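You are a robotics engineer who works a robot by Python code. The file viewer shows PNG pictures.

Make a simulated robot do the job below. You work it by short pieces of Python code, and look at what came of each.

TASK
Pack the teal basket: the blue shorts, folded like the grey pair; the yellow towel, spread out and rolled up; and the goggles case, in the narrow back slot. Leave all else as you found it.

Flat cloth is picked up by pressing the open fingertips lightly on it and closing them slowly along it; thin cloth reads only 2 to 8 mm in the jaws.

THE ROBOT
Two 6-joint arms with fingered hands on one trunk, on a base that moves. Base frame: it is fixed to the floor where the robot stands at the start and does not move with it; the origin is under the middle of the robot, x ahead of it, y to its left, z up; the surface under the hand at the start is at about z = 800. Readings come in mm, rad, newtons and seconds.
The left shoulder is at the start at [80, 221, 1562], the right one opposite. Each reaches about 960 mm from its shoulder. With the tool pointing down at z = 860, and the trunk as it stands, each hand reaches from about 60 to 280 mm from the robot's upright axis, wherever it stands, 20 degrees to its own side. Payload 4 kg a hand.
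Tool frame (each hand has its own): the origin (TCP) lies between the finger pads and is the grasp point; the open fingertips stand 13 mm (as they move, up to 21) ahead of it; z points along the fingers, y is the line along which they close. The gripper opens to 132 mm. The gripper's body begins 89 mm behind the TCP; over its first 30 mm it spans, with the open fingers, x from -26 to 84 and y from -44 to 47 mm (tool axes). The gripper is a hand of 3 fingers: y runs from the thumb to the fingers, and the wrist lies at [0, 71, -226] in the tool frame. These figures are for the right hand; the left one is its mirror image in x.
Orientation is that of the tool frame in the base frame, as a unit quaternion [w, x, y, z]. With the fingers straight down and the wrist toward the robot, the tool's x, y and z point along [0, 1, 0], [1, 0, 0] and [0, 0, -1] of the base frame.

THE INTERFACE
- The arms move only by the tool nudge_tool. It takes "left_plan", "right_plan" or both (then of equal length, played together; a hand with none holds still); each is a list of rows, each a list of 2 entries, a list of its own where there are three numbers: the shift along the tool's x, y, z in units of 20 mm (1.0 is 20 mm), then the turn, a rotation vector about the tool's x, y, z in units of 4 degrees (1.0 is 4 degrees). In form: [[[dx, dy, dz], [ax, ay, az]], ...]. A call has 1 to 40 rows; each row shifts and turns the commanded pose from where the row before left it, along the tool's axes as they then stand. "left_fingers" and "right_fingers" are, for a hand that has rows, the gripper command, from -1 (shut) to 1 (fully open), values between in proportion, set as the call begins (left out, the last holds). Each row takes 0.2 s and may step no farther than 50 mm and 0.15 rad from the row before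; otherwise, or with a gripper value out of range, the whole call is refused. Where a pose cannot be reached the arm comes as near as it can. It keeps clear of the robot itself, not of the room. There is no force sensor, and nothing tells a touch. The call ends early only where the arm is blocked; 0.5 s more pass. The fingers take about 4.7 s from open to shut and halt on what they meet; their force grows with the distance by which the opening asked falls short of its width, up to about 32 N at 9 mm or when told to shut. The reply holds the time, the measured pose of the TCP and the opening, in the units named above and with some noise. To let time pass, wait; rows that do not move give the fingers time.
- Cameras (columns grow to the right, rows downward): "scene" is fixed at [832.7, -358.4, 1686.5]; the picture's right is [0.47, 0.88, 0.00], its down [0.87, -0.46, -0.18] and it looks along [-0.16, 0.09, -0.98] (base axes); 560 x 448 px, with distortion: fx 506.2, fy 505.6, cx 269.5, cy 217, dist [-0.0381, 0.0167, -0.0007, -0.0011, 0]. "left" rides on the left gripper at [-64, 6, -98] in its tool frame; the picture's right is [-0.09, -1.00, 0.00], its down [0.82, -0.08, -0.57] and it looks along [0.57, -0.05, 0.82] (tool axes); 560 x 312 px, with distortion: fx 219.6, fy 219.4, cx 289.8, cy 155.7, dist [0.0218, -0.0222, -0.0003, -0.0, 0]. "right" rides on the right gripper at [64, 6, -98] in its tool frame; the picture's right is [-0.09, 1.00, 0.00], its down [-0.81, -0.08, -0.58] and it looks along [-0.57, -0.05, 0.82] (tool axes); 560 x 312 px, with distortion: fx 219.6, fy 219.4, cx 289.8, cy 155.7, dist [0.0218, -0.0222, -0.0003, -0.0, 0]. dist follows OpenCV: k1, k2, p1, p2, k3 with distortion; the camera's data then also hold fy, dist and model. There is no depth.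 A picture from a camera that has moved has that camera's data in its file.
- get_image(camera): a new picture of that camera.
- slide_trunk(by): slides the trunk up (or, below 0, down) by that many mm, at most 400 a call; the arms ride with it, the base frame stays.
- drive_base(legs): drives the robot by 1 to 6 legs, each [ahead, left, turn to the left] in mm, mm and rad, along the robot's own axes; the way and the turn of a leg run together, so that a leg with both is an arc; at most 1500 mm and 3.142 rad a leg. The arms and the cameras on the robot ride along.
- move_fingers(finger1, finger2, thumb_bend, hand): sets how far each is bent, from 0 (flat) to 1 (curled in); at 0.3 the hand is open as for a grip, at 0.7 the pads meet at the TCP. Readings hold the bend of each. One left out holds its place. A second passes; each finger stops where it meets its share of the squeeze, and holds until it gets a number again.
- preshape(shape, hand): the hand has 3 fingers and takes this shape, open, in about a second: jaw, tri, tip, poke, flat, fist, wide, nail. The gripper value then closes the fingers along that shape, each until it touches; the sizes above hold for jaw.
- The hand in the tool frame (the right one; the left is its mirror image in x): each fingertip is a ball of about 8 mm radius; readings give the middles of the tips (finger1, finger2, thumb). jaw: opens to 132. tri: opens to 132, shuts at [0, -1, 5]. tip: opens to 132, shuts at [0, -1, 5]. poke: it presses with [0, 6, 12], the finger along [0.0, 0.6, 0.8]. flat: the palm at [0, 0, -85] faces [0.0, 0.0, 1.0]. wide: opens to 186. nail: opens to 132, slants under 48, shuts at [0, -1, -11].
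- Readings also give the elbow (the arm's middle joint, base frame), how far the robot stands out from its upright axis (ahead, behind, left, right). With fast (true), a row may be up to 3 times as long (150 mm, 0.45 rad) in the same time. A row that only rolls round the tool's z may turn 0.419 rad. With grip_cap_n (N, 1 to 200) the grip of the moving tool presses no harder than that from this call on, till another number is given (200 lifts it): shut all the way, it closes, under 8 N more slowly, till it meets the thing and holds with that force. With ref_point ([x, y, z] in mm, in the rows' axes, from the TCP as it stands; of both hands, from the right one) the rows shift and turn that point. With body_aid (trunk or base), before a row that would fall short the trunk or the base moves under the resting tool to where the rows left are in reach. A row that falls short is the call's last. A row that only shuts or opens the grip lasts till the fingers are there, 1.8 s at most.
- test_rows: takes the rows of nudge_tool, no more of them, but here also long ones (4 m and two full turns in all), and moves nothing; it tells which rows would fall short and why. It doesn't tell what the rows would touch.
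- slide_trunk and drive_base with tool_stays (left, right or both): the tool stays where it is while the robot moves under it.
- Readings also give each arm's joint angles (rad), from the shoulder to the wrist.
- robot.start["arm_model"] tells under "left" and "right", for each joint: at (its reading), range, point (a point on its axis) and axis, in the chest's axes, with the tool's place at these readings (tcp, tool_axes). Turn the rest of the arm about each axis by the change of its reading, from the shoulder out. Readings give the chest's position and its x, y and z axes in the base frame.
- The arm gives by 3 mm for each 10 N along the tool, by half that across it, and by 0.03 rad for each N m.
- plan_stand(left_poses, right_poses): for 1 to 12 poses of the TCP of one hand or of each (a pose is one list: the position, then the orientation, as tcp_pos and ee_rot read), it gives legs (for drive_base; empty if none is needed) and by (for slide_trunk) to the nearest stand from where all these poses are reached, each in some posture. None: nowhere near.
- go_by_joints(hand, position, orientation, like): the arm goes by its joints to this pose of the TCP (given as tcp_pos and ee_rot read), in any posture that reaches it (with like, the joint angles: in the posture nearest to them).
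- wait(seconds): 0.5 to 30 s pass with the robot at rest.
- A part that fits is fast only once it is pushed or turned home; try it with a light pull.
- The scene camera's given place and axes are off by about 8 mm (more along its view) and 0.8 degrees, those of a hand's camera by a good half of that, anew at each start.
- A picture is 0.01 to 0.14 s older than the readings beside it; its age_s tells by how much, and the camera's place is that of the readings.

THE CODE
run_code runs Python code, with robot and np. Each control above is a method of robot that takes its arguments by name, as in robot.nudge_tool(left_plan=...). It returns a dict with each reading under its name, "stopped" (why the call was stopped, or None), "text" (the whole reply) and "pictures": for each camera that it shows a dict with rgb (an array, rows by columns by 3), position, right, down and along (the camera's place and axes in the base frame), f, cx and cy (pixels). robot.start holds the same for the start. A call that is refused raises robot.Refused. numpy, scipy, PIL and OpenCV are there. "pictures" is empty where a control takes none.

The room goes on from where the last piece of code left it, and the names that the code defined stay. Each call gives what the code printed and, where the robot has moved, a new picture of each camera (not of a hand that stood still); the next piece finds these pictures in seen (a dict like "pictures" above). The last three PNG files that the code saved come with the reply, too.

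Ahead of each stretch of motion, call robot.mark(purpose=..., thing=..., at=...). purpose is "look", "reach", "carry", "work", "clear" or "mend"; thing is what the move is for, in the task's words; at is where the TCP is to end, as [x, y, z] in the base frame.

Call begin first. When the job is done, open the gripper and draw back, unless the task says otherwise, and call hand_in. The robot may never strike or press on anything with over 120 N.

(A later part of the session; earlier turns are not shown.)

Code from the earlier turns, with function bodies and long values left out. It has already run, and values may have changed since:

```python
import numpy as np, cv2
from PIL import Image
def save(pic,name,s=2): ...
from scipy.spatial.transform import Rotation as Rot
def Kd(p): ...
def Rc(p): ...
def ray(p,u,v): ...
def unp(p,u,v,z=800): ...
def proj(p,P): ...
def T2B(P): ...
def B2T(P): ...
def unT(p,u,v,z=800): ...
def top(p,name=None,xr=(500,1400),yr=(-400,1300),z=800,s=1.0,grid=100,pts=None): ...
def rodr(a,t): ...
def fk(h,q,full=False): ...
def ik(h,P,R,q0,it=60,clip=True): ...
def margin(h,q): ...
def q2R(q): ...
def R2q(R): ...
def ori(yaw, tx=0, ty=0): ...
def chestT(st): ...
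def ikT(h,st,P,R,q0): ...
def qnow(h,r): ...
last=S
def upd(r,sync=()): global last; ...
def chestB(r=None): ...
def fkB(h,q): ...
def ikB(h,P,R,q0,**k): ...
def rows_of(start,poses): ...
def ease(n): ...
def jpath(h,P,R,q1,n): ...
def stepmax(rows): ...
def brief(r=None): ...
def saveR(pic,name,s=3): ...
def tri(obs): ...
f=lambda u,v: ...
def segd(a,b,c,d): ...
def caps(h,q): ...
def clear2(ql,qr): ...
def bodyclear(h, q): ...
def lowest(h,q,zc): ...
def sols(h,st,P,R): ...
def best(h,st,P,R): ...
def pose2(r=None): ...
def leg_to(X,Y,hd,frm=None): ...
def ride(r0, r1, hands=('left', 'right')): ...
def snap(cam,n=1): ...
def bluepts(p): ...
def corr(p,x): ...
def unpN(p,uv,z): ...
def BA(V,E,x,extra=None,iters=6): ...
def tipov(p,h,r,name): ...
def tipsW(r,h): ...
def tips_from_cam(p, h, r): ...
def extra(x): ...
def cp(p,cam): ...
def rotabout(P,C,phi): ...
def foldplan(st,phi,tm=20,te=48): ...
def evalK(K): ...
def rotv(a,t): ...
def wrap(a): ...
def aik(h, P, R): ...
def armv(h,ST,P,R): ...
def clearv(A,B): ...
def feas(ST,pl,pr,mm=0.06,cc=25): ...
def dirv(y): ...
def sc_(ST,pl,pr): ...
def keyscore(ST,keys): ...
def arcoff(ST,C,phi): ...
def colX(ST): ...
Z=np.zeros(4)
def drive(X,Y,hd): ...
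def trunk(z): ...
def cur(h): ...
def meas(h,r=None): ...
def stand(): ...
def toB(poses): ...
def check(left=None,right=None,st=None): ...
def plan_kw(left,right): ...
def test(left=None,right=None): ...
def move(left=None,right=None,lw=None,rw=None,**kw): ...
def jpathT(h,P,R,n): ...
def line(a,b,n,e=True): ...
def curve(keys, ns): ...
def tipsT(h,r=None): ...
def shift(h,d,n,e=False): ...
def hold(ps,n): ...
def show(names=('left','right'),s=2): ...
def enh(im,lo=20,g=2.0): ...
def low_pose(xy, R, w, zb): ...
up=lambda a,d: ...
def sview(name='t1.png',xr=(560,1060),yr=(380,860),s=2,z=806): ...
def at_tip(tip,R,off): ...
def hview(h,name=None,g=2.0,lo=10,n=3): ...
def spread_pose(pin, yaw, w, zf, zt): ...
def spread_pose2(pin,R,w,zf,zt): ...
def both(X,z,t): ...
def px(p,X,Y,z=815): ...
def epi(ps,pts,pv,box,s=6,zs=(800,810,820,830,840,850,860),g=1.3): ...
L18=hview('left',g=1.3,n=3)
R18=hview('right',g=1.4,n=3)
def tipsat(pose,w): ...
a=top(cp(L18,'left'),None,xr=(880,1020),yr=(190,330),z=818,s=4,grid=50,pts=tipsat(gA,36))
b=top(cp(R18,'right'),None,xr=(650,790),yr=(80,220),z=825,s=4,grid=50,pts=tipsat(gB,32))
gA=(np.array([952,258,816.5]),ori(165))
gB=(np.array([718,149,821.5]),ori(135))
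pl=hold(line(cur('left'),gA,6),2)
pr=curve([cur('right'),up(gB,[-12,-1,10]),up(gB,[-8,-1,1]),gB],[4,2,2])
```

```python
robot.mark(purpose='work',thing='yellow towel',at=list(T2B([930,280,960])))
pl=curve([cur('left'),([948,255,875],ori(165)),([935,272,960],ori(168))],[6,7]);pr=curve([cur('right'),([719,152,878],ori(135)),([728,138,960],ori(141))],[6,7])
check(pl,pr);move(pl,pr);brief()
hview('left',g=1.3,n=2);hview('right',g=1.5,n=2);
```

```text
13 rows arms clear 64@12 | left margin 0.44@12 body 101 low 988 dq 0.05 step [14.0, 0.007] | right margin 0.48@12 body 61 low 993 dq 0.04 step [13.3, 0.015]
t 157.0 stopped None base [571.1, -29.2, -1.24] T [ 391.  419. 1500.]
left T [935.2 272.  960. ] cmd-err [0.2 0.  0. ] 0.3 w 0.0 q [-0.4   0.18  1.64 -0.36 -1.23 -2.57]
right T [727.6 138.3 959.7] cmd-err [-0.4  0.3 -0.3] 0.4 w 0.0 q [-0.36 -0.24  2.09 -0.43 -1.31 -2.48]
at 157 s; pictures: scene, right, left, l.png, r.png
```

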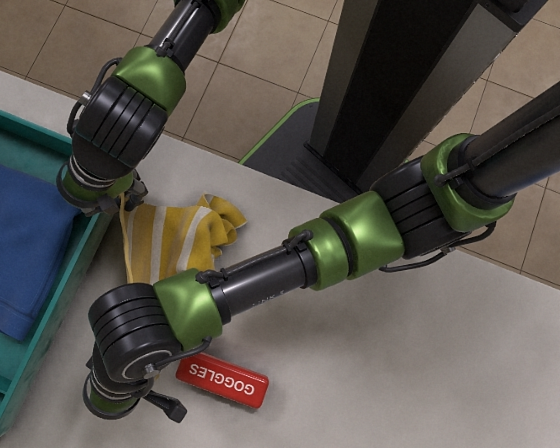

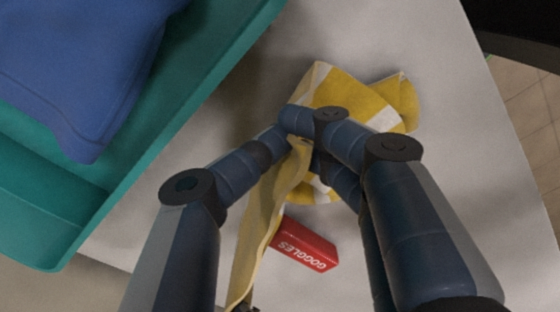

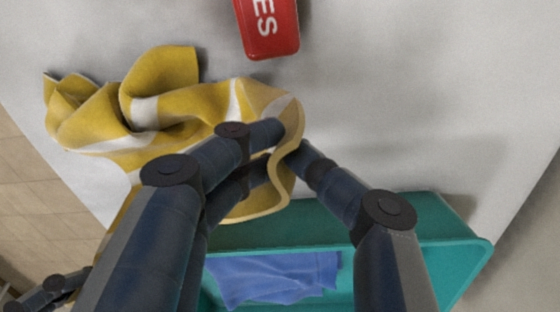

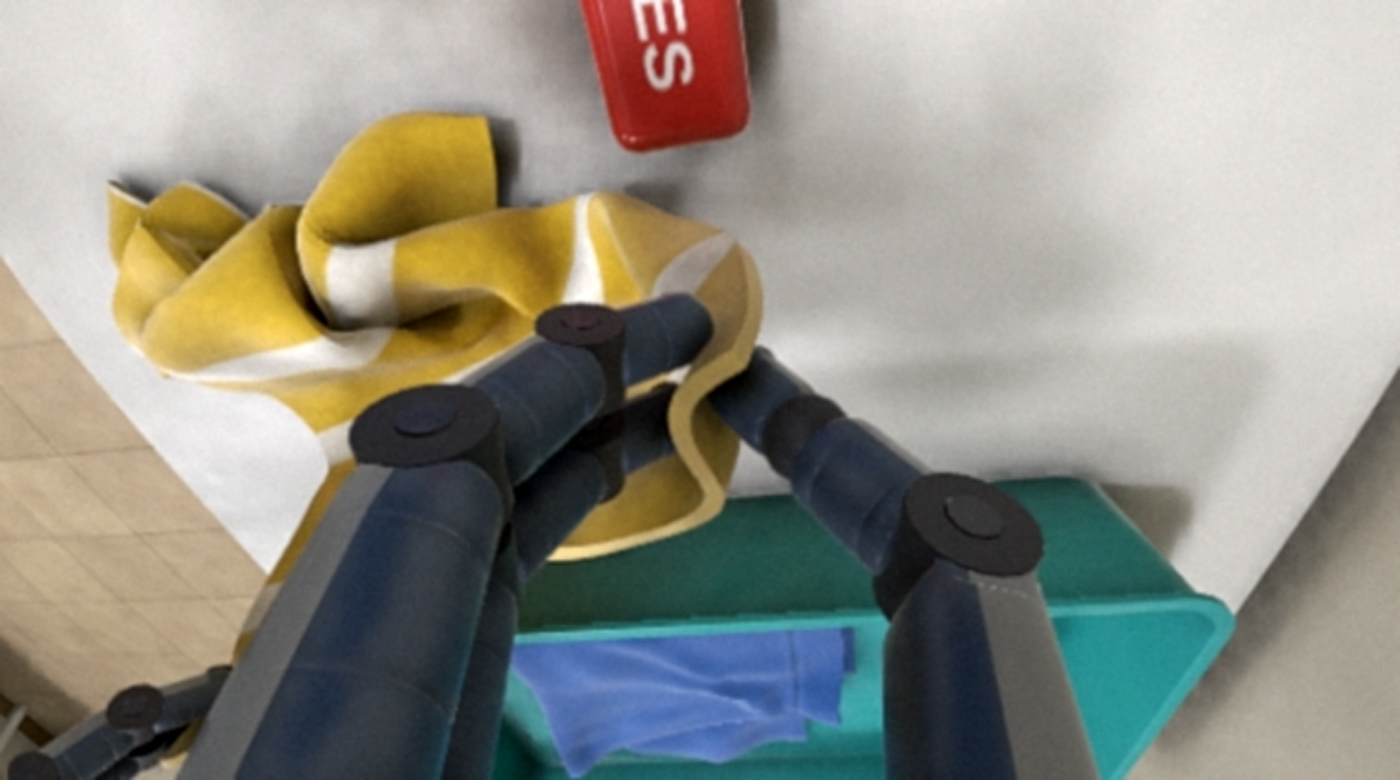

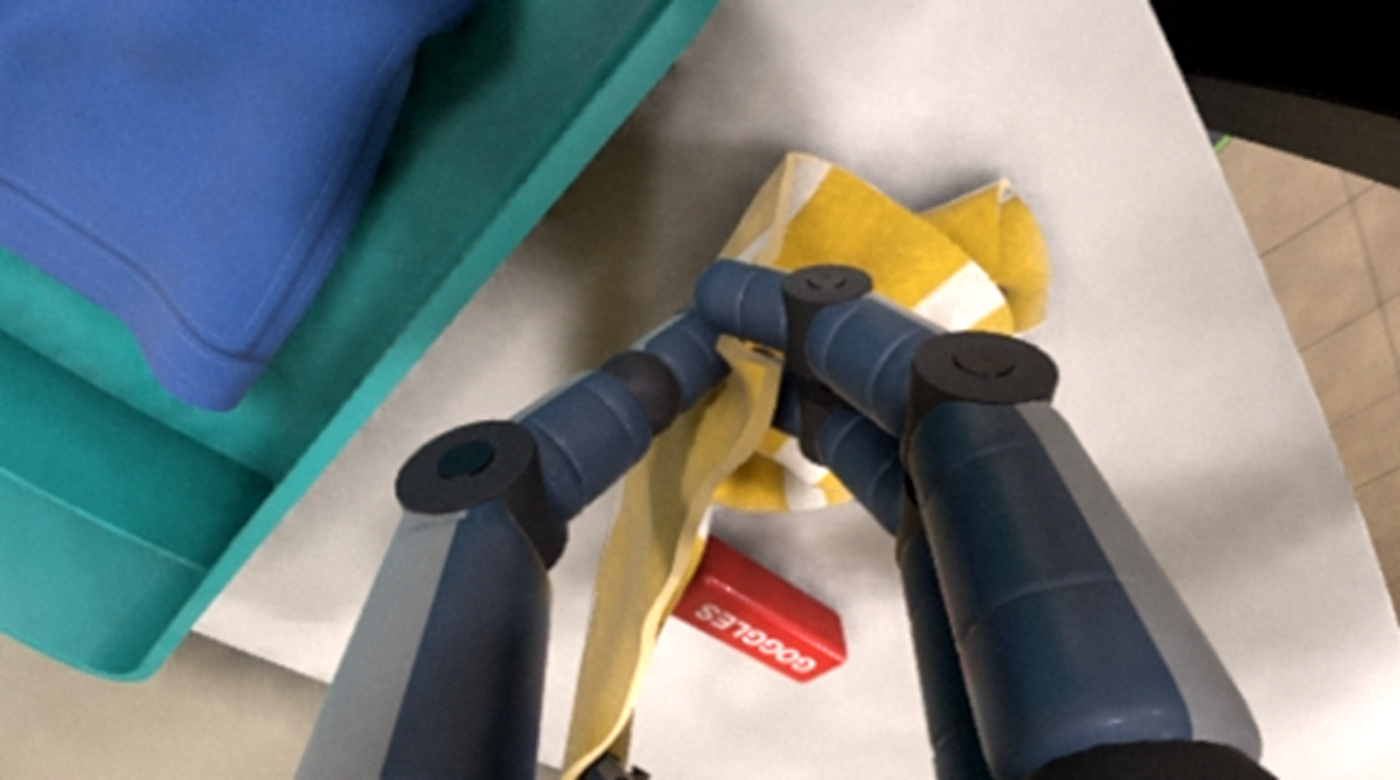

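```python
def inR(f,l,z,yaw,tx=0,ty=0,st=None):
    st=stand() if st is None else st; Rz=Rot.from_euler('z',st[2],degrees=True).as_matrix()
    return (np.array([st[0],st[1],0])+Rz@np.array([f,l,z],float),Rz@ori(yaw,tx,ty))
def toR(pose,st=None):
    st=stand() if st is None else st; Rz=Rot.from_euler('z',st[2],degrees=True).as_matrix(); return Rz.T@(pose[0]-[st[0],st[1],0])
print(toR(cur('left')).round(),toR(cur('right')).round())
kl=[cur('left'),inR(545,95,1130,188,0,-12),inR(560,112,1380,186,0,-50)]
kr=[cur('right'),inR(470,-145,1130,168,0,-12),inR(560,-142,1380,172,0,-50)]
pl=curve(kl,[12,17]);pr=curve(kr,[12,17])
o=check(pl,pr);print(o['left']['m'].round(2),o['right']['m'].round(2),np.array([np.linalg.norm(a[0]-b[0]) for a,b in zip(pl,pr)]).round());test(pl,pr)
```

```text
[563.  58. 960.] [ 417. -142.  960.]
29 rows arms clear 54@17 | left margin 0.03@28 body 89 low 1070 dq 0.05 step [15.1, 0.039] | right margin -0.01@25 body 52 low 1061 dq 0.03 step [16.1, 0.039]
[0.42 0.41 0.39 0.37 0.36 0.34 0.33 0.31 0.3  0.28 0.27 0.25 0.25 0.24
 0.23 0.22 0.21 0.2  0.19 0.17 0.15 0.13 0.11 0.09 0.08 0.06 0.05 0.04
 0.03] [ 0.44  0.41  0.38  0.35  0.32  0.3   0.27  0.25  0.23  0.21  0.19  0.17
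  0.14  0.12  0.1   0.08  0.07  0.05  0.04  0.03  0.02  0.01  0.   -0.
 -0.   -0.01 -0.01 -0.   -0.  ] [247. 247. 247. 248. 249. 249. 250. 251. 251. 252. 252. 251. 251. 251.
 251. 251. 251. 251. 251. 251. 251. 252. 252. 252. 253. 253. 253. 254.
 254.]
right hand would fall short: row 25 (row 25: joint 3 at its end (1 is at the shoulder); short by 8.0 mm and 0.017 rad; the last pose is in reach with the trunk moved by 50.0 mm; with body_aid the robot looks for a place from which the rows are in reach)
at 157 s; pictures: scene
```

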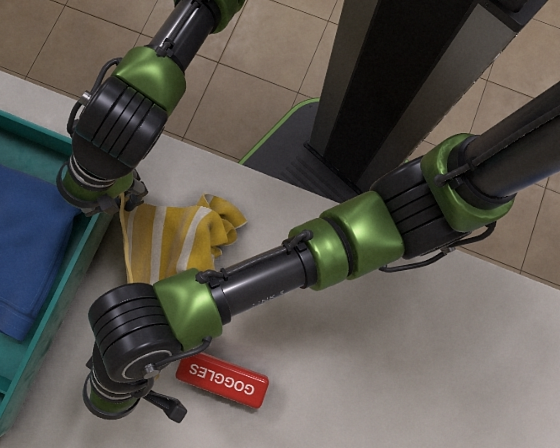

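```python
kl=[cur('left'),inR(545,105,1130,188,0,-5),inR(560,135,1370,186,0,-22)]
kr=[cur('right'),inR(475,-137,1130,168,0,-5),inR(560,-119,1370,172,0,-22)]
pl=curve(kl,[12,17]);pr=curve(kr,[12,17])
o=check(pl,pr);print(o['left']['m'].round(2),o['right']['m'].round(2),o['left']['q'][-1].round(2),o['right']['q'][-1].round(2))
t=robot.test_rows(**plan_kw(pl,pr))['text'];print(t[:200])
if t.startswith('every'):
    robot.mark(purpose='work',thing='yellow towel',at=list(T2B(kl[-1][0])))
    move(pl,pr);brief();hview('left',g=1.3,n=1);hview('right',g=1.5,n=1);
```

```text
29 rows arms clear 55@15 | left margin -0.04@28 body 98 low 1074 dq 0.05 step [15.2, 0.018] | right margin -0.01@28 body 52 low 1061 dq 0.04 step [15.1, 0.018]
[ 0.41  0.39  0.37  0.35  0.33  0.31  0.29  0.27  0.25  0.24  0.22  0.2
  0.19  0.17  0.16  0.14  0.13  0.11  0.1   0.08  0.07  0.05  0.04  0.03
  0.01 -0.   -0.01 -0.03 -0.04] [ 0.45  0.42  0.4   0.37  0.35  0.33  0.31  0.29  0.28  0.26  0.25  0.22
  0.21  0.19  0.18  0.16  0.15  0.13  0.12  0.1   0.09  0.08  0.06  0.05
  0.04  0.02  0.01  0.   -0.01] [-0.28  0.63  2.35 -0.33 -1.92 -3.04] [-0.32  0.64  2.34 -0.4  -1.91 -3.01]
left hand would fall short: row 29 (row 29: joint 6 at its end (1 is at the shoulder); short by 16.0 mm and 0.017 rad; another posture of the arm reaches the last pose; with body_aid the robot looks f
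at 157 s; pictures: scene
```

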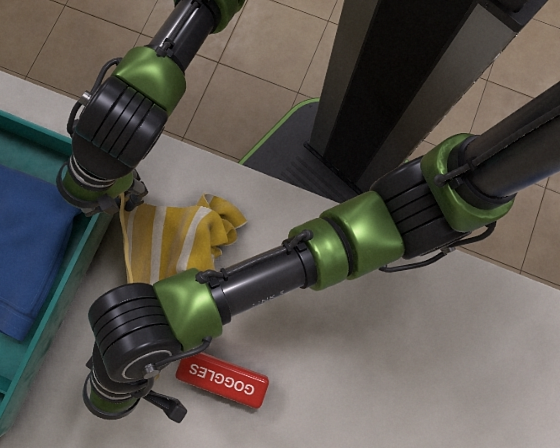

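```python
kl=[cur('left'),inR(545,105,1110,192,0,-8),inR(575,135,1310,194,0,-30)]
kr=[cur('right'),inR(475,-137,1110,166,0,-8),inR(575,-119,1310,168,0,-30)]
pl=curve(kl,[11,15]);pr=curve(kr,[11,15])
o=check(pl,pr)
t=robot.test_rows(**plan_kw(pl,pr))['text'];print(t[:100])
if t.startswith('every'):
    robot.mark(purpose='work',thing='yellow towel',at=list(T2B(kl[-1][0])))
    move(pl,pr);brief();hview('left',g=1.3,n=1);hview('right',g=1.5,n=1);
```

```text
26 rows arms clear 46@17 | left margin 0.16@25 body 93 low 1071 dq 0.05 step [15.0, 0.026] | right margin 0.15@25 body 52 low 1061 dq 0.03 step [15.2, 0.026]
every row is in reach
left fingertips at the last pose, as now bent (base frame): [[894.0, -520.0, 1
t 162.9 stopped None base [571.1, -29.2, -1.24] T [ 393.  419. 1500.]
left T [ 974.6  341.4 1309.7] cmd-err [ 0.6  1.5 -0.3] 0.4 w 0.0 q [-0.3   0.39  2.39 -0.44 -1.6  -2.84]
right T [ 884.5  103.6 1309.4] cmd-err [ 1.3  0.9 -0.6] 0.4 w 0.0 q [-0.35  0.4   2.37 -0.47 -1.59 -2.86]
at 164 s; pictures: scene, right, left, l.png, r.png
```

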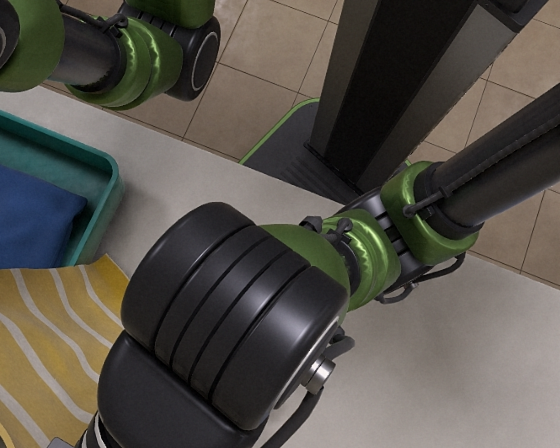

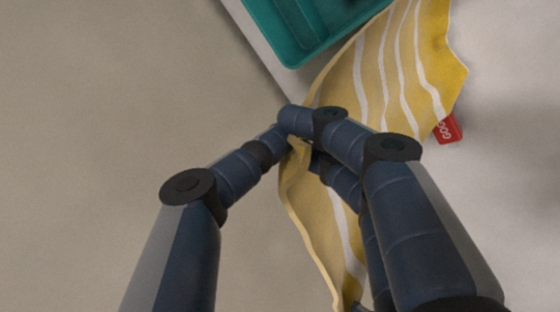

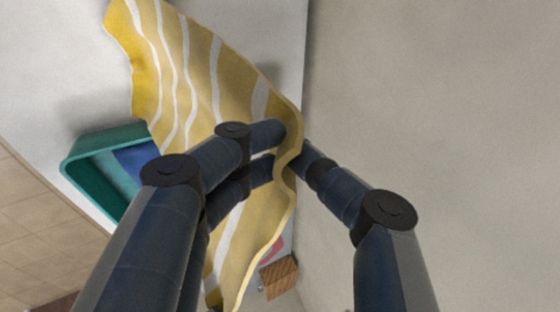

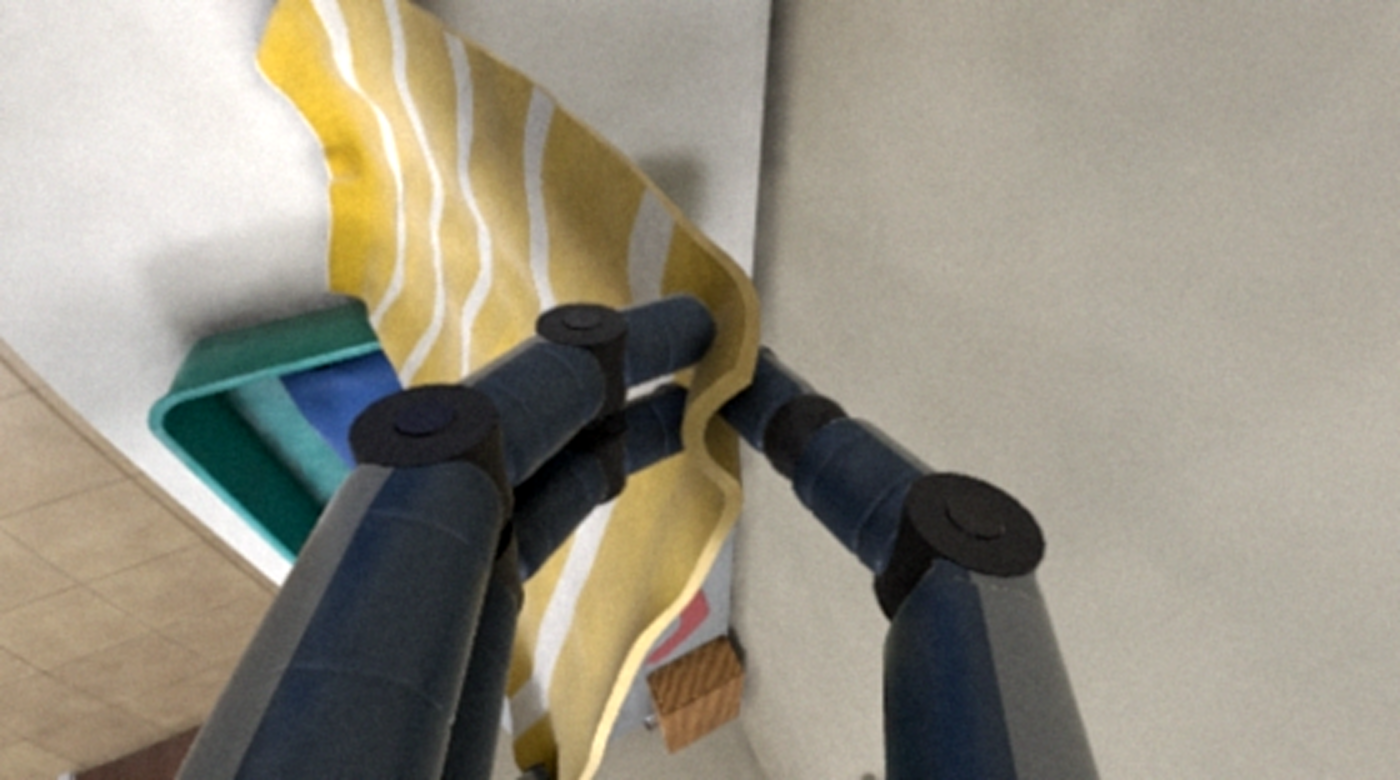

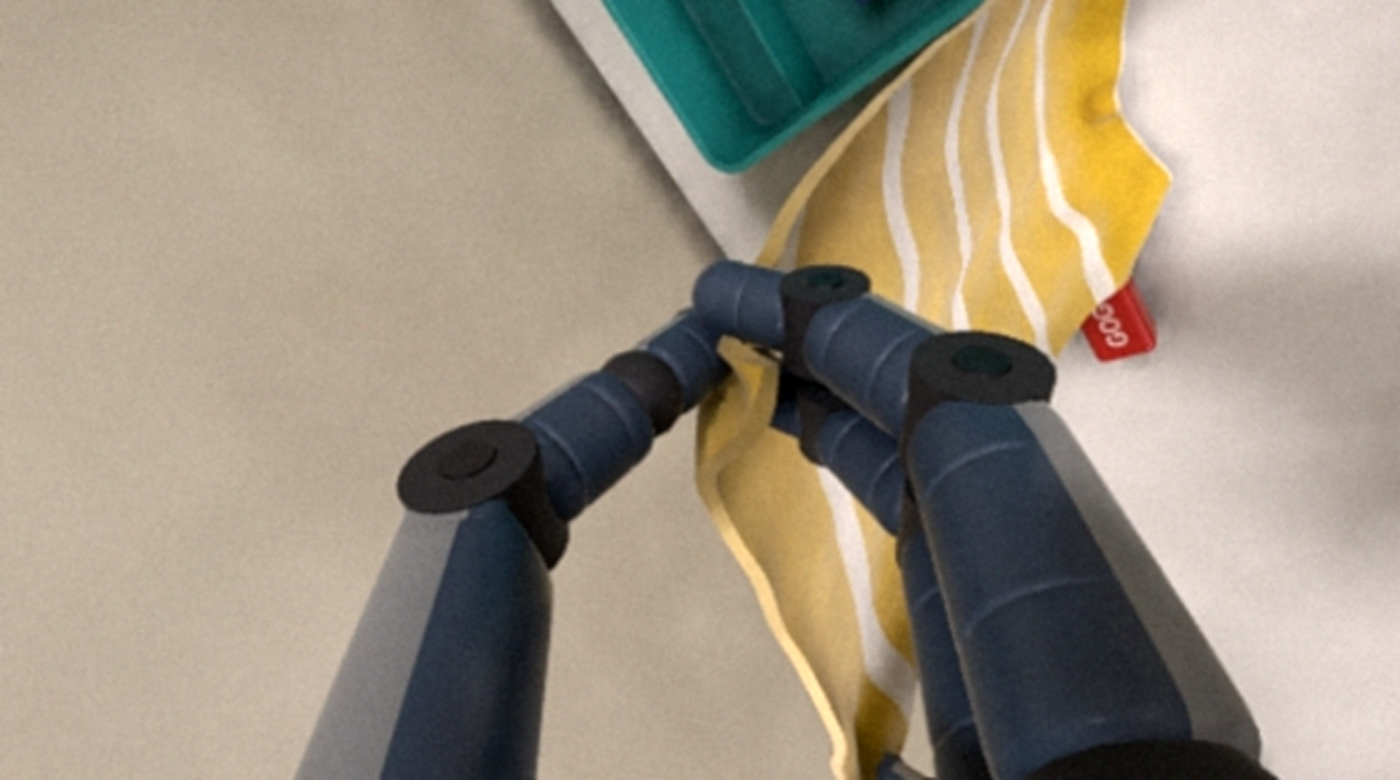

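```python
Sx=snap('scene',2);Lx=snap('left',2);Rx=snap('right',2)
X,e=tri([(cp(Sx,'scene'),107,254),(cp(Lx,'left'),132,116)]);print(B2T(X).round(),e)
X,e=tri([(cp(Rx,'right'),468,71),(cp(Lx,'left'),103,25)]);print(B2T(X).round(),e)
X,e=tri([(cp(Rx,'right'),446,44),(cp(Lx,'left'),132,68)]);print(B2T(X).round(),e)
```

```text
[812.  99. 803.] [np.float64(2.0), np.float64(1.7)]
[847. 297. 807.] [np.float64(1.2), np.float64(1.3)]
[863. 218. 827.] [np.float64(1.4), np.float64(1.3)]
at 164 s; pictures: none, as the robot has not moved
```

```python
YT=640
def pairkeys(L,half,yo=10):
    return [(Z,([x,YT+half,z],ori(180+yo,0,t)),([x,YT-half,z],ori(180-yo,0,t))) for x,z,t in L]
GR=np.array([[X,YT,0,zc] for X in range(-100,341,20) for zc in range(1200,1581,40)],float)
for end in((640,825,-45),(600,825,-45),(640,825,-30)):
    L=[(end[0]+530,1390,-35),(end[0]+520,1320,-35),(end[0]+260,1070,-35),(end[0]+130,945,-38),end]
    t,det=keyscore(GR,pairkeys(L,127,12));i=np.argsort(-t)[:3];print('lay',end,[(GR[k,[0,3]].tolist(),det[k].round().tolist()) for k in i])
def keyscore2(ST,keys):
    tot=np.full(len(ST),1e9);det=[]
    for off,pl,pr in keys:
        ok,m,c,A,B=feas(ST+off,pl,pr)
        s=np.minimum(np.minimum(m*300,c+30),np.minimum(A['bc'],B['bc'])+10);tot=np.minimum(tot,s);det.append(s)
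    return tot,np.array(det).T
for t0_,t1_ in((-80,50),(-70,50),(-65,55),(-60,45)):
  for yo in(0,8):
    L=[(565,806,t0_),(560,825,-40),(570,840,0),(610,828,t1_),(640,850,t1_)]
    t,det=keyscore2(GR,pairkeys(L,100,yo));i=np.argsort(-t)[:2];print('curl',t0_,t1_,yo,[(GR[k,[0,3]].tolist(),det[k].round().tolist()) for k in i])
```

```text
lay (640, 825, -45) [([260.0, 1480.0], [51.0, 52.0, 57.0, 68.0, 44.0]), ([220.0, 1480.0], [52.0, 53.0, 56.0, 70.0, 44.0]), ([280.0, 1320.0], [50.0, 50.0, 51.0, 58.0, 44.0])]
lay (600, 825, -45) [([260.0, 1520.0], [51.0, 52.0, 60.0, 63.0, 44.0]), ([260.0, 1480.0], [51.0, 51.0, 57.0, 64.0, 44.0]), ([220.0, 1400.0], [51.0, 51.0, 53.0, 68.0, 44.0])]
lay (640, 825, -30) [([220.0, 1560.0], [54.0, 55.0, 63.0, 66.0, 62.0]), ([220.0, 1520.0], [53.0, 54.0, 59.0, 69.0, 64.0]), ([240.0, 1560.0], [53.0, 54.0, 64.0, 72.0, 64.0])]
curl -80 50 0 [([200.0, 1400.0], [37.0, 49.0, 63.0, 37.0, 32.0]), ([200.0, 1440.0], [35.0, 49.0, 64.0, 35.0, 31.0])]
curl -80 50 8 [([180.0, 1440.0], [44.0, 52.0, 45.0, 37.0, 36.0]), ([180.0, 1400.0], [42.0, 51.0, 44.0, 36.0, 36.0])]
curl -70 50 0 [([200.0, 1400.0], [38.0, 49.0, 63.0, 37.0, 32.0]), ([200.0, 1440.0], [36.0, 49.0, 64.0, 35.0, 31.0])]
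curl -70 50 8 [([180.0, 1480.0], [43.0, 53.0, 48.0, 37.0, 36.0]), ([180.0, 1440.0], [41.0, 52.0, 45.0, 37.0, 36.0])]
curl -65 55 0 [([200.0, 1400.0], [41.0, 49.0, 63.0, 35.0, 31.0]), ([200.0, 1440.0], [38.0, 49.0, 64.0, 32.0, 28.0])]
curl -65 55 8 [([200.0, 1400.0], [37.0, 47.0, 45.0, 36.0, 36.0]), ([180.0, 1480.0], [43.0, 53.0, 48.0, 36.0, 36.0])]
curl -60 45 0 [([200.0, 1400.0], [43.0, 49.0, 63.0, 39.0, 34.0]), ([200.0, 1440.0], [40.0, 49.0, 64.0, 38.0, 33.0])]
curl -60 45 8 [([180.0, 1520.0], [45.0, 54.0, 50.0, 37.0, 37.0]), ([160.0, 1520.0], [44.0, 65.0, 48.0, 37.0, 37.0])]
at 164 s; pictures: none, as the robot has not moved
```

```python
pl=line(cur('left'),inR(600,145,1385,194,0,-34),7);pr=line(cur('right'),inR(600,-109,1385,167,0,-34),7)
o=check(pl,pr)
t=robot.test_rows(**plan_kw(pl,pr))['text'];print(t[:100])
if t.startswith('every'):
    robot.mark(purpose='carry',thing='yellow towel',at=list(T2B([790,YT+127,1385])))
    move(pl,pr);drive(185,YT,0);brief();print(pose2())
```

```text
7 rows arms clear 45@6 | left margin 0.09@6 body 170 low 1108 dq 0.03 step [14.2, 0.012] | right margin 0.11@6 body 167 low 1109 dq 0.04 step [14.2, 0.013]
every row is in reach
left fingertips at the last pose, as now bent (base frame): [[912.0, -541.0, 1
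t 169.8 stopped None base [612.9, 262.5, -0.874] T [ 194.  640. 1500.]
left T [ 789.9  785.7 1384.1] cmd-err [ 0.3  1.2 -0.7] 0.4 w 0.0 q [-0.27  0.58  2.35 -0.42 -1.67 -2.91]
right T [ 791.5  531.7 1383.3] cmd-err [ 1.6  1.1 -1.4] 0.2 w 0.0 q [-0.37  0.6   2.31 -0.49 -1.65 -2.9 ]
(np.float64(191.76362683722067), np.float64(638.576049834501), np.float64(0.0234887055660505))
at 170 s; pictures: scene, right, left
```

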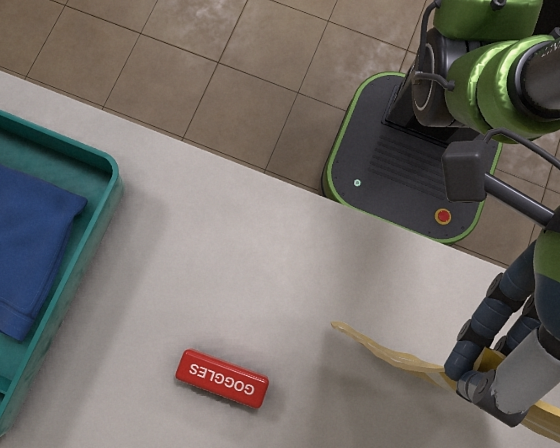

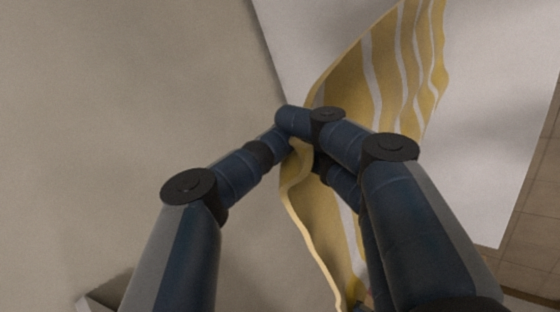

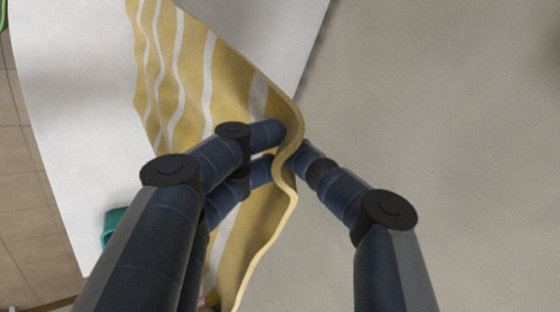

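```python
upd(last,['left','right'])
def tw(X,z,t,yl=782,yr=526,yo=12): return (np.array([X,yl,z],float),ori(180+yo,0,t)),(np.array([X,yr,z],float),ori(180-yo,0,t))
K=[tw(1150,1352,-45)]
pl=line(cur('left'),K[0][0],20);pr=line(cur('right'),K[0][1],20)
K2=[K[0],tw(1125,1332,-45),tw(1050,1292,-43),tw(850,1105,-40)]
pl+=[pl[-1]]*2+curve([k[0] for k in K2],[3,5,10]);pr+=[pr[-1]]*2+curve([k[1] for k in K2],[3,5,10])
o=check(pl,pr)
t=robot.test_rows(**plan_kw(pl,pr))['text'];print(t[:100])
if t.startswith('every'):
    robot.mark(purpose='work',thing='yellow towel',at=list(T2B([545,782,812])))
    move(pl,pr);brief();hview('left',g=1.3,n=1);hview('right',g=1.5,n=1);
```

```text
40 rows arms clear 45@0 | left margin 0.11@0 body 83 low 1066 dq 0.09 step [34.1, 0.012] | right margin 0.12@0 body 81 low 1068 dq 0.09 step [34.1, 0.012]
every row is in reach
left fingertips at the last pose, as now bent (base frame): [[1151.0, -141.0, 
t 184.0 stopped None base [612.8, 262.4, -0.874] T [ 192.  640. 1500.]
left T [ 849.2  781.9 1106.1] cmd-err [-0.8 -0.1  1.1] 0.5 w 0.0 q [-0.24  0.07  1.93 -0.59 -0.7  -2.47]
right T [ 849.1  526.6 1106.8] cmd-err [-0.9  0.6  1.8] 0.3 w 0.0 q [-0.31  0.09  1.91 -0.68 -0.74 -2.38]
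at 186 s; pictures: scene, right, left, l.png, r.png
```

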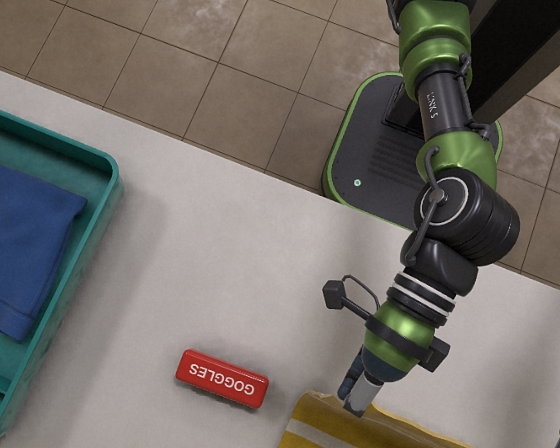

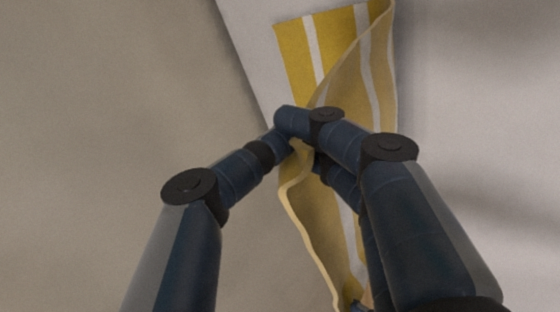

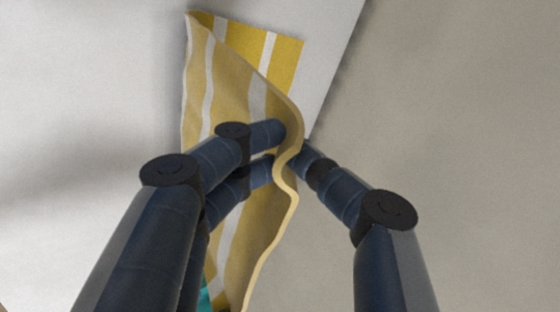

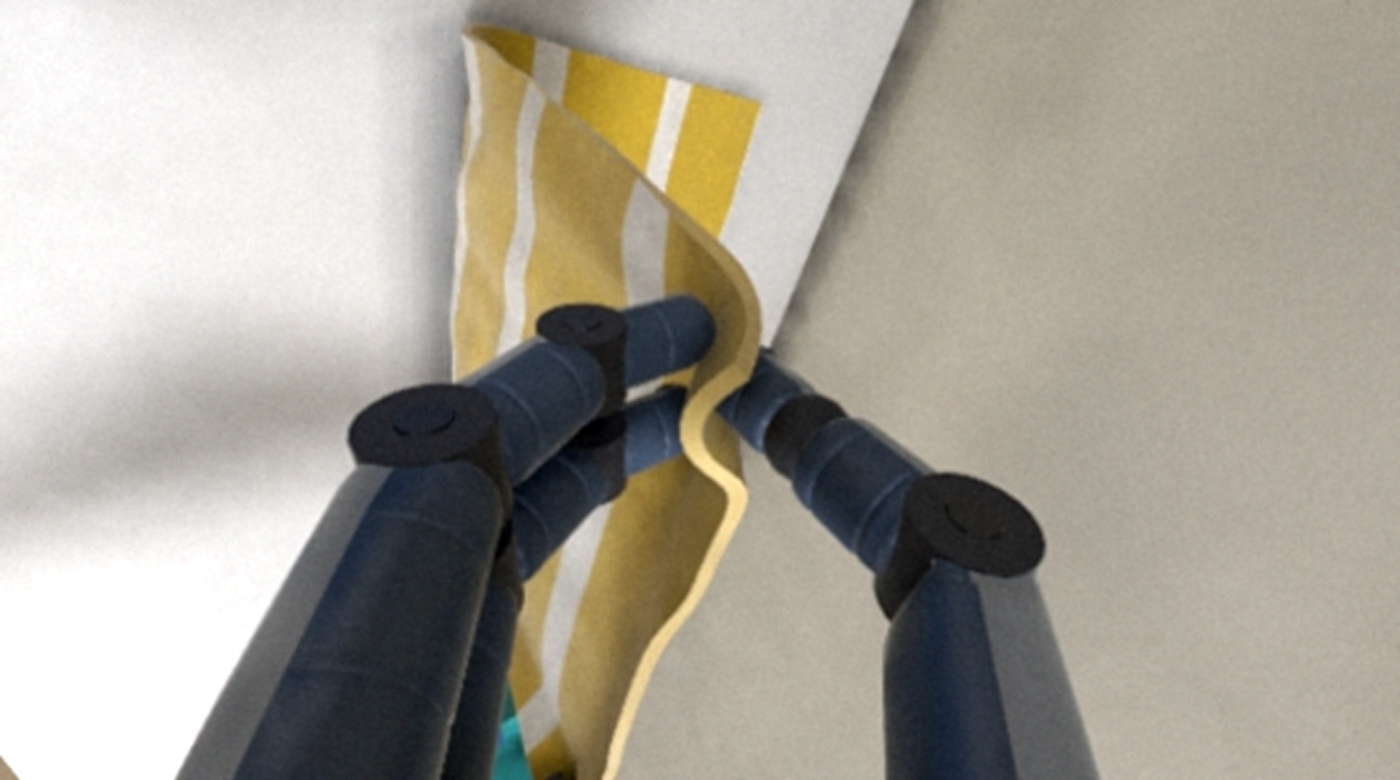

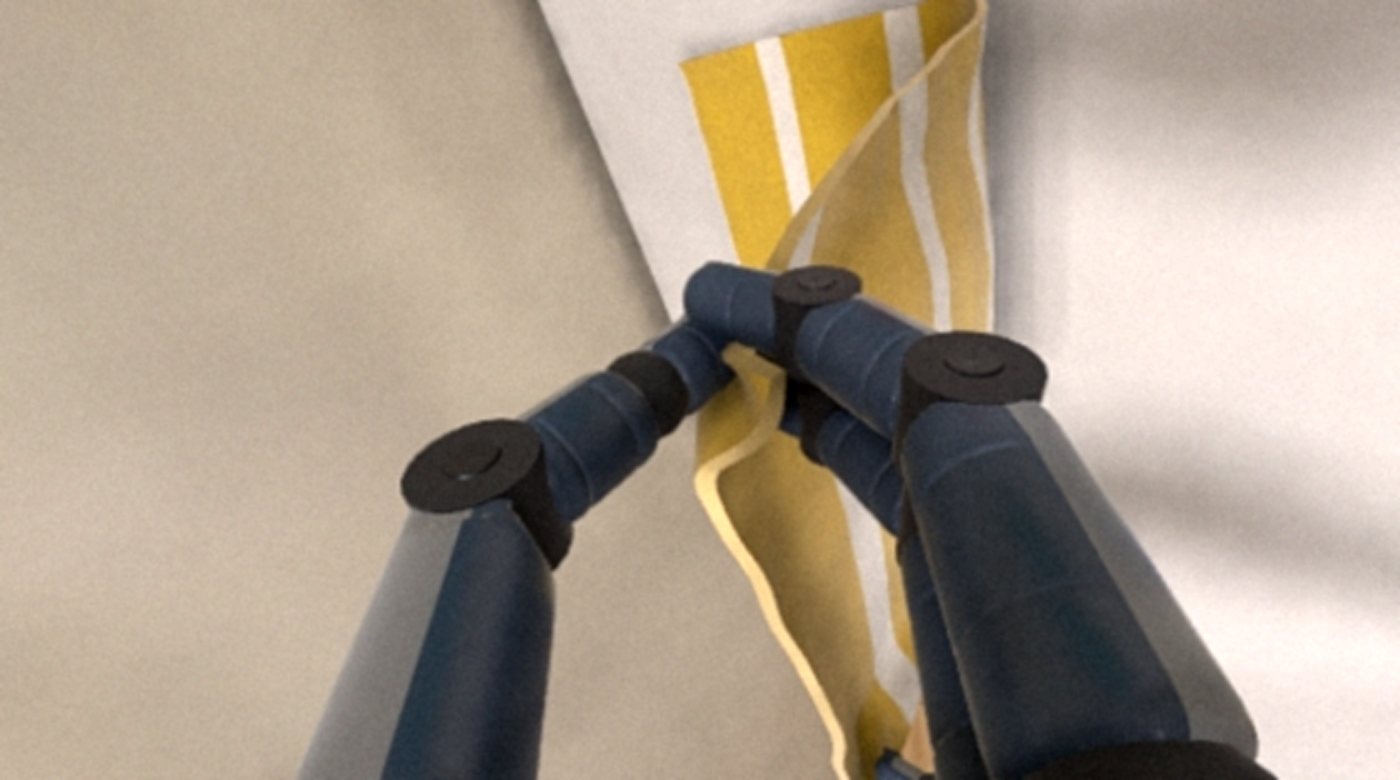

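```python
K3=[tw(850,1105,-40),tw(625,885,-45),tw(568,833,-55,yo=10),tw(547,812,-64,yo=8)]
pl=curve([k[0] for k in K3],[14,5,4]);pr=curve([k[1] for k in K3],[14,5,4])
o=check(pl,pr);print(o['left']['q'][-6:].round(2),o['left']['m'].round(2))
t=robot.test_rows(**plan_kw(pl,pr))['text'];print(t[:200])
if t.startswith('every'):
    move(pl,pr);brief();hview('left',g=1.3,n=2);hview('right',g=1.5,n=2);sview(xr=(480,1060),yr=(400,900),s=1.8,z=804);
```

```text
23 rows arms clear 62@0 | left margin 0.47@22 body 26 low 785 dq 0.13 step [27.3, 0.04] | right margin 0.42@22 body 22 low 785 dq 0.12 step [27.3, 0.04]
[[-0.84 -0.47  1.43 -1.99 -1.11 -0.7 ]
 [-0.91 -0.46  1.36 -2.   -1.2  -0.66]
 [-0.97 -0.44  1.29 -2.   -1.29 -0.62]
 [-1.03 -0.41  1.21 -1.99 -1.38 -0.59]
 [-1.09 -0.38  1.13 -1.99 -1.47 -0.55]
 [-1.13 -0.35  1.05 -1.99 -1.54 -0.52]] [0.61 0.62 0.62 0.62 0.63 0.65 0.67 0.69 0.71 0.74 0.73 0.71 0.69 0.68
 0.67 0.67 0.67 0.68 0.69 0.71 0.63 0.54 0.47]
every row is in reach
left fingertips at the last pose, as now bent (base frame): [[961.0, 88.0, 801.0], [943.0, 72.0, 805.0], [958.0, 76.0, 817.0]]
right fingertips at the last pose, as now bent (bas
t 191.4 stopped None base [612.9, 262.3, -0.874] T [ 190.  640. 1500.]
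left T [547.7 782.1 811.4] cmd-err [ 0.7  0.1 -0.6] 0.2 w 0.0 q [-1.11 -0.35  1.04 -2.   -1.52 -0.52]
right T [547.5 526.5 811.8] cmd-err [ 0.5  0.5 -0.2] 0.3 w 0.0 q [-1.21 -0.3   1.02 -1.93 -1.58 -0.56]
at 193 s; pictures: scene, right, left, l.png, r.png, t1.png
```

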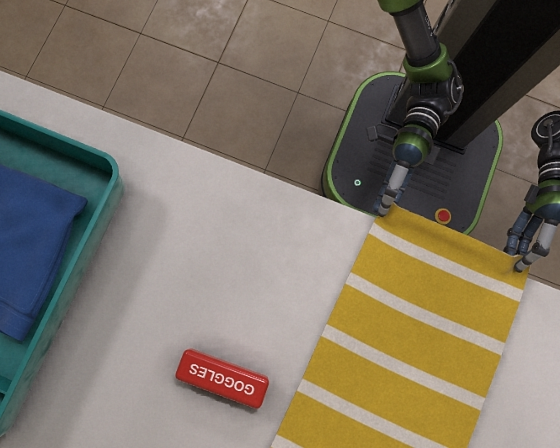

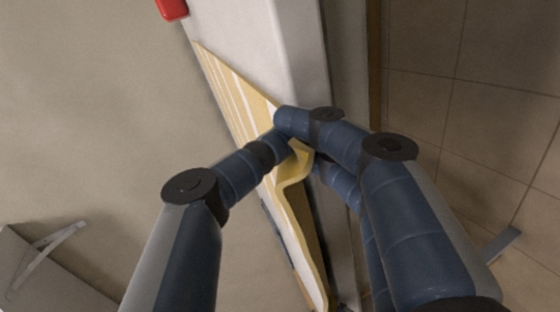

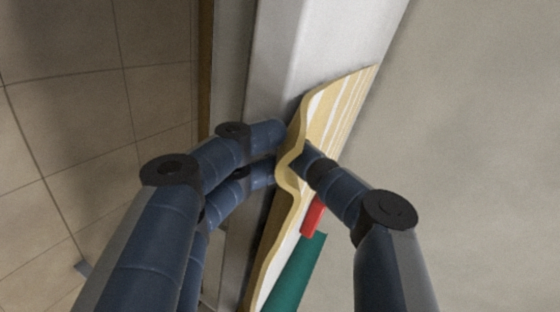

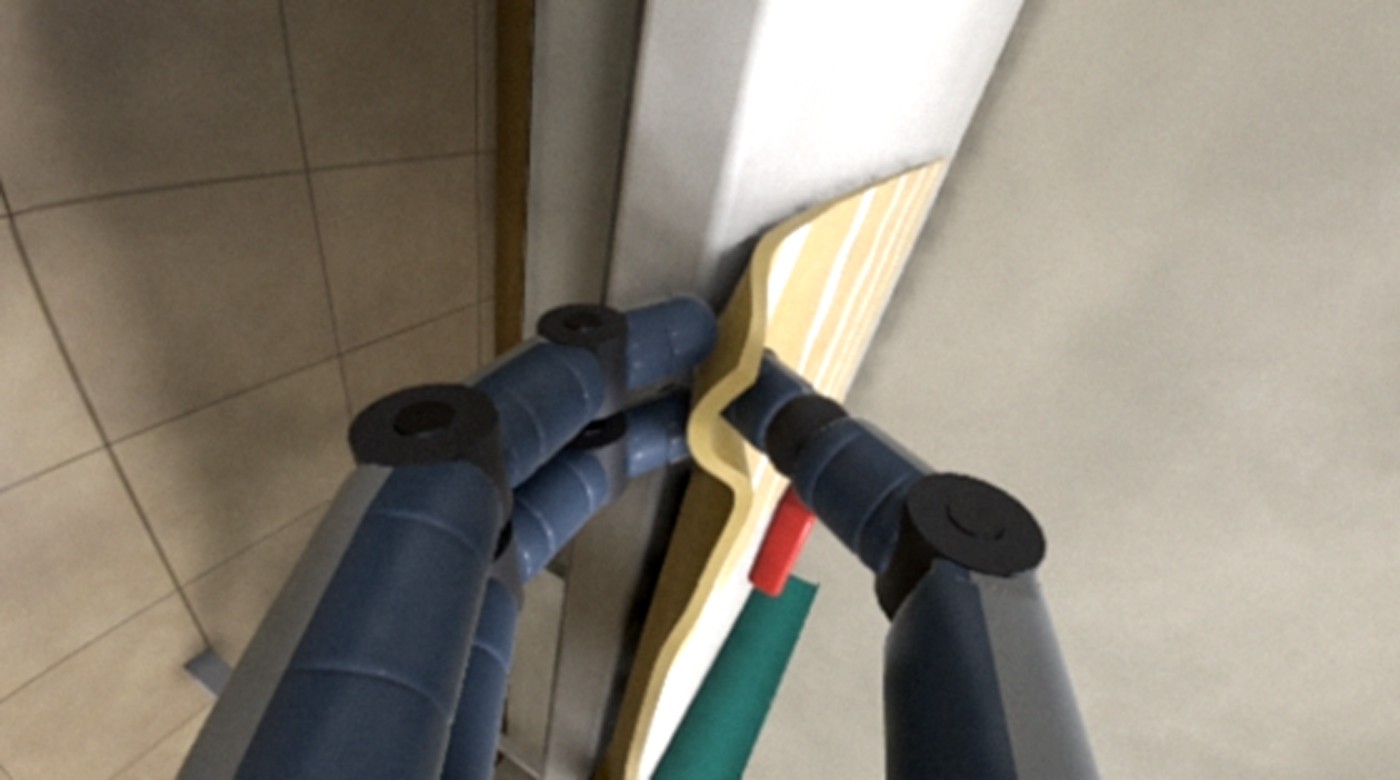

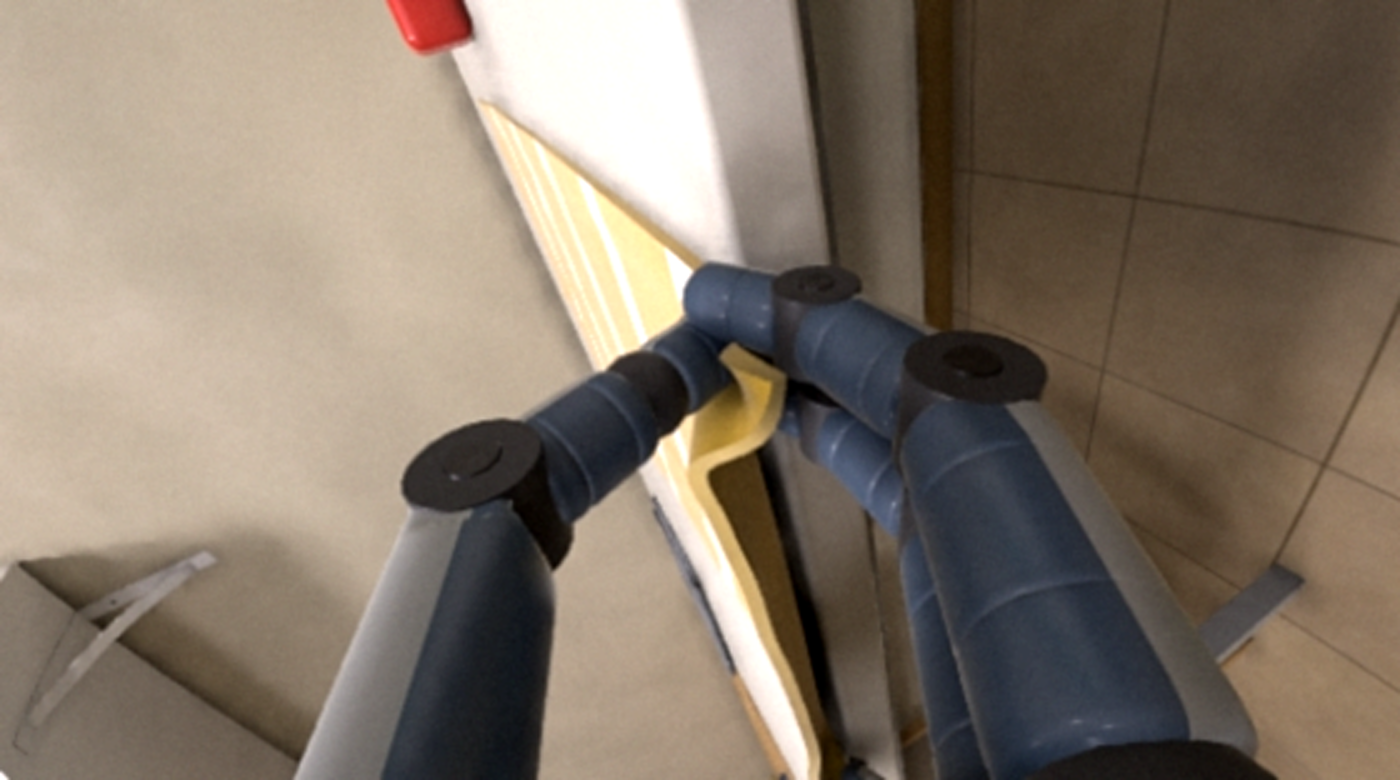

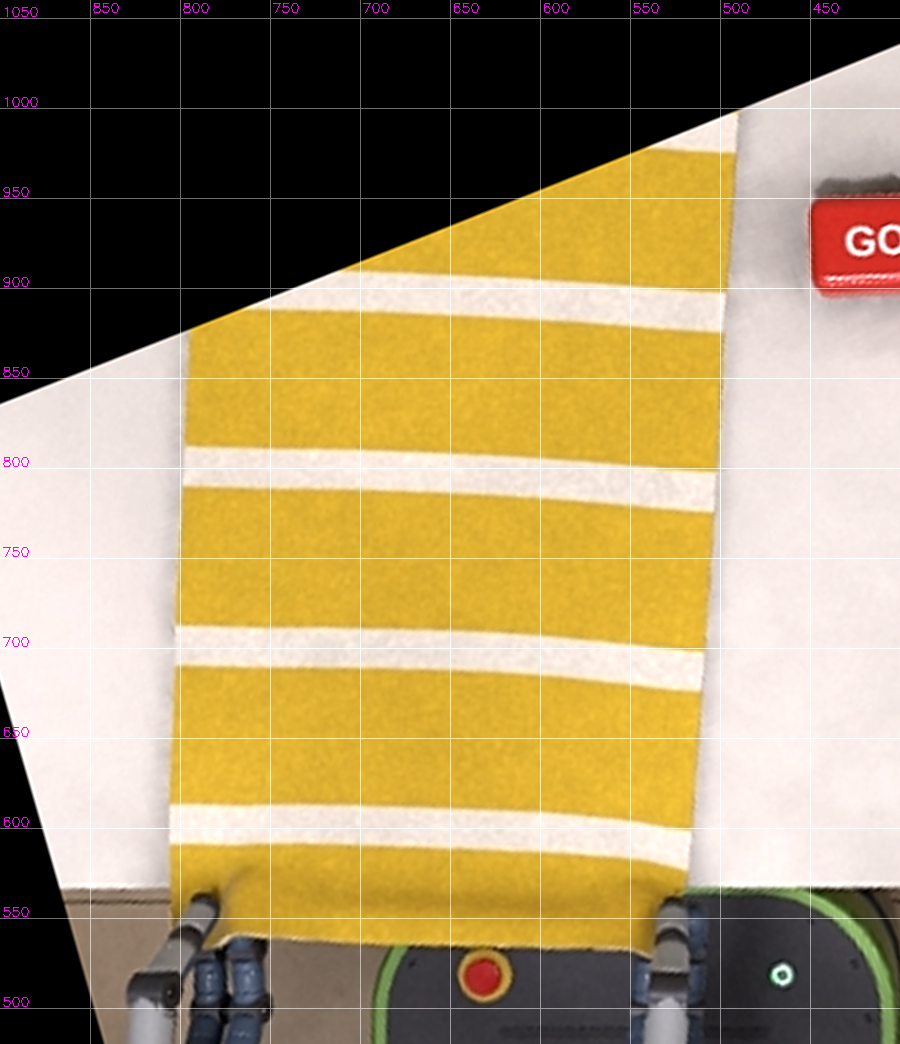

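```python
YL,YR=759,563
def tr(X,z,t,yo=4,dx=2.5,yl=None,yr=None): return (np.array([X+dx,yl or YL,z],float),ori(180+yo-1.5,0,t)),(np.array([X-dx,yr or YR,z],float),ori(180-yo-1.5,0,t))
def run(K,ns,lw=None,first=True,go=True,**kw):
    pl=curve([cur('left')]+[k[0] for k in K],ns);pr=curve([cur('right')]+[k[1] for k in K],ns)
    o=check(pl,pr)
    t=robot.test_rows(**plan_kw(pl,pr))['text']
    if not t.startswith('every'): print(t[:300]);return None
    if go: return move(pl,pr,lw=lw,rw=lw,**kw)
robot.mark(purpose='reach',thing='yellow towel',at=list(T2B([548,YL,806])))
r=run([tw(546,809,-64,yo=7),tr(545,806,-64)],[5,7],lw=26);brief()
hview('left',g=1.3,n=2);hview('right',g=1.5,n=2);sview(xr=(480,1060),yr=(400,900),s=1.8,z=804);
```

```text
12 rows arms clear 22@11 | left margin 0.46@11 body 24 low 779 dq 0.03 step [5.1, 0.011] | right margin 0.37@11 body 12 low 779 dq 0.02 step [8.2, 0.004]
t 196.0 stopped None base [612.9, 262.3, -0.874] T [ 190.  640. 1500.]
left T [547.8 759.9 805.3] cmd-err [ 0.3  0.9 -0.7] 0.3 w 28.1 q [-1.17 -0.3   0.98 -2.01 -1.54 -0.58]
right T [542.9 563.1 806.2] cmd-err [0.4 0.1 0.2] 0.2 w 26.4 q [-1.31 -0.21  0.93 -1.88 -1.62 -0.61]
at 196 s; pictures: scene, right, left, l.png, r.png, t1.png
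```

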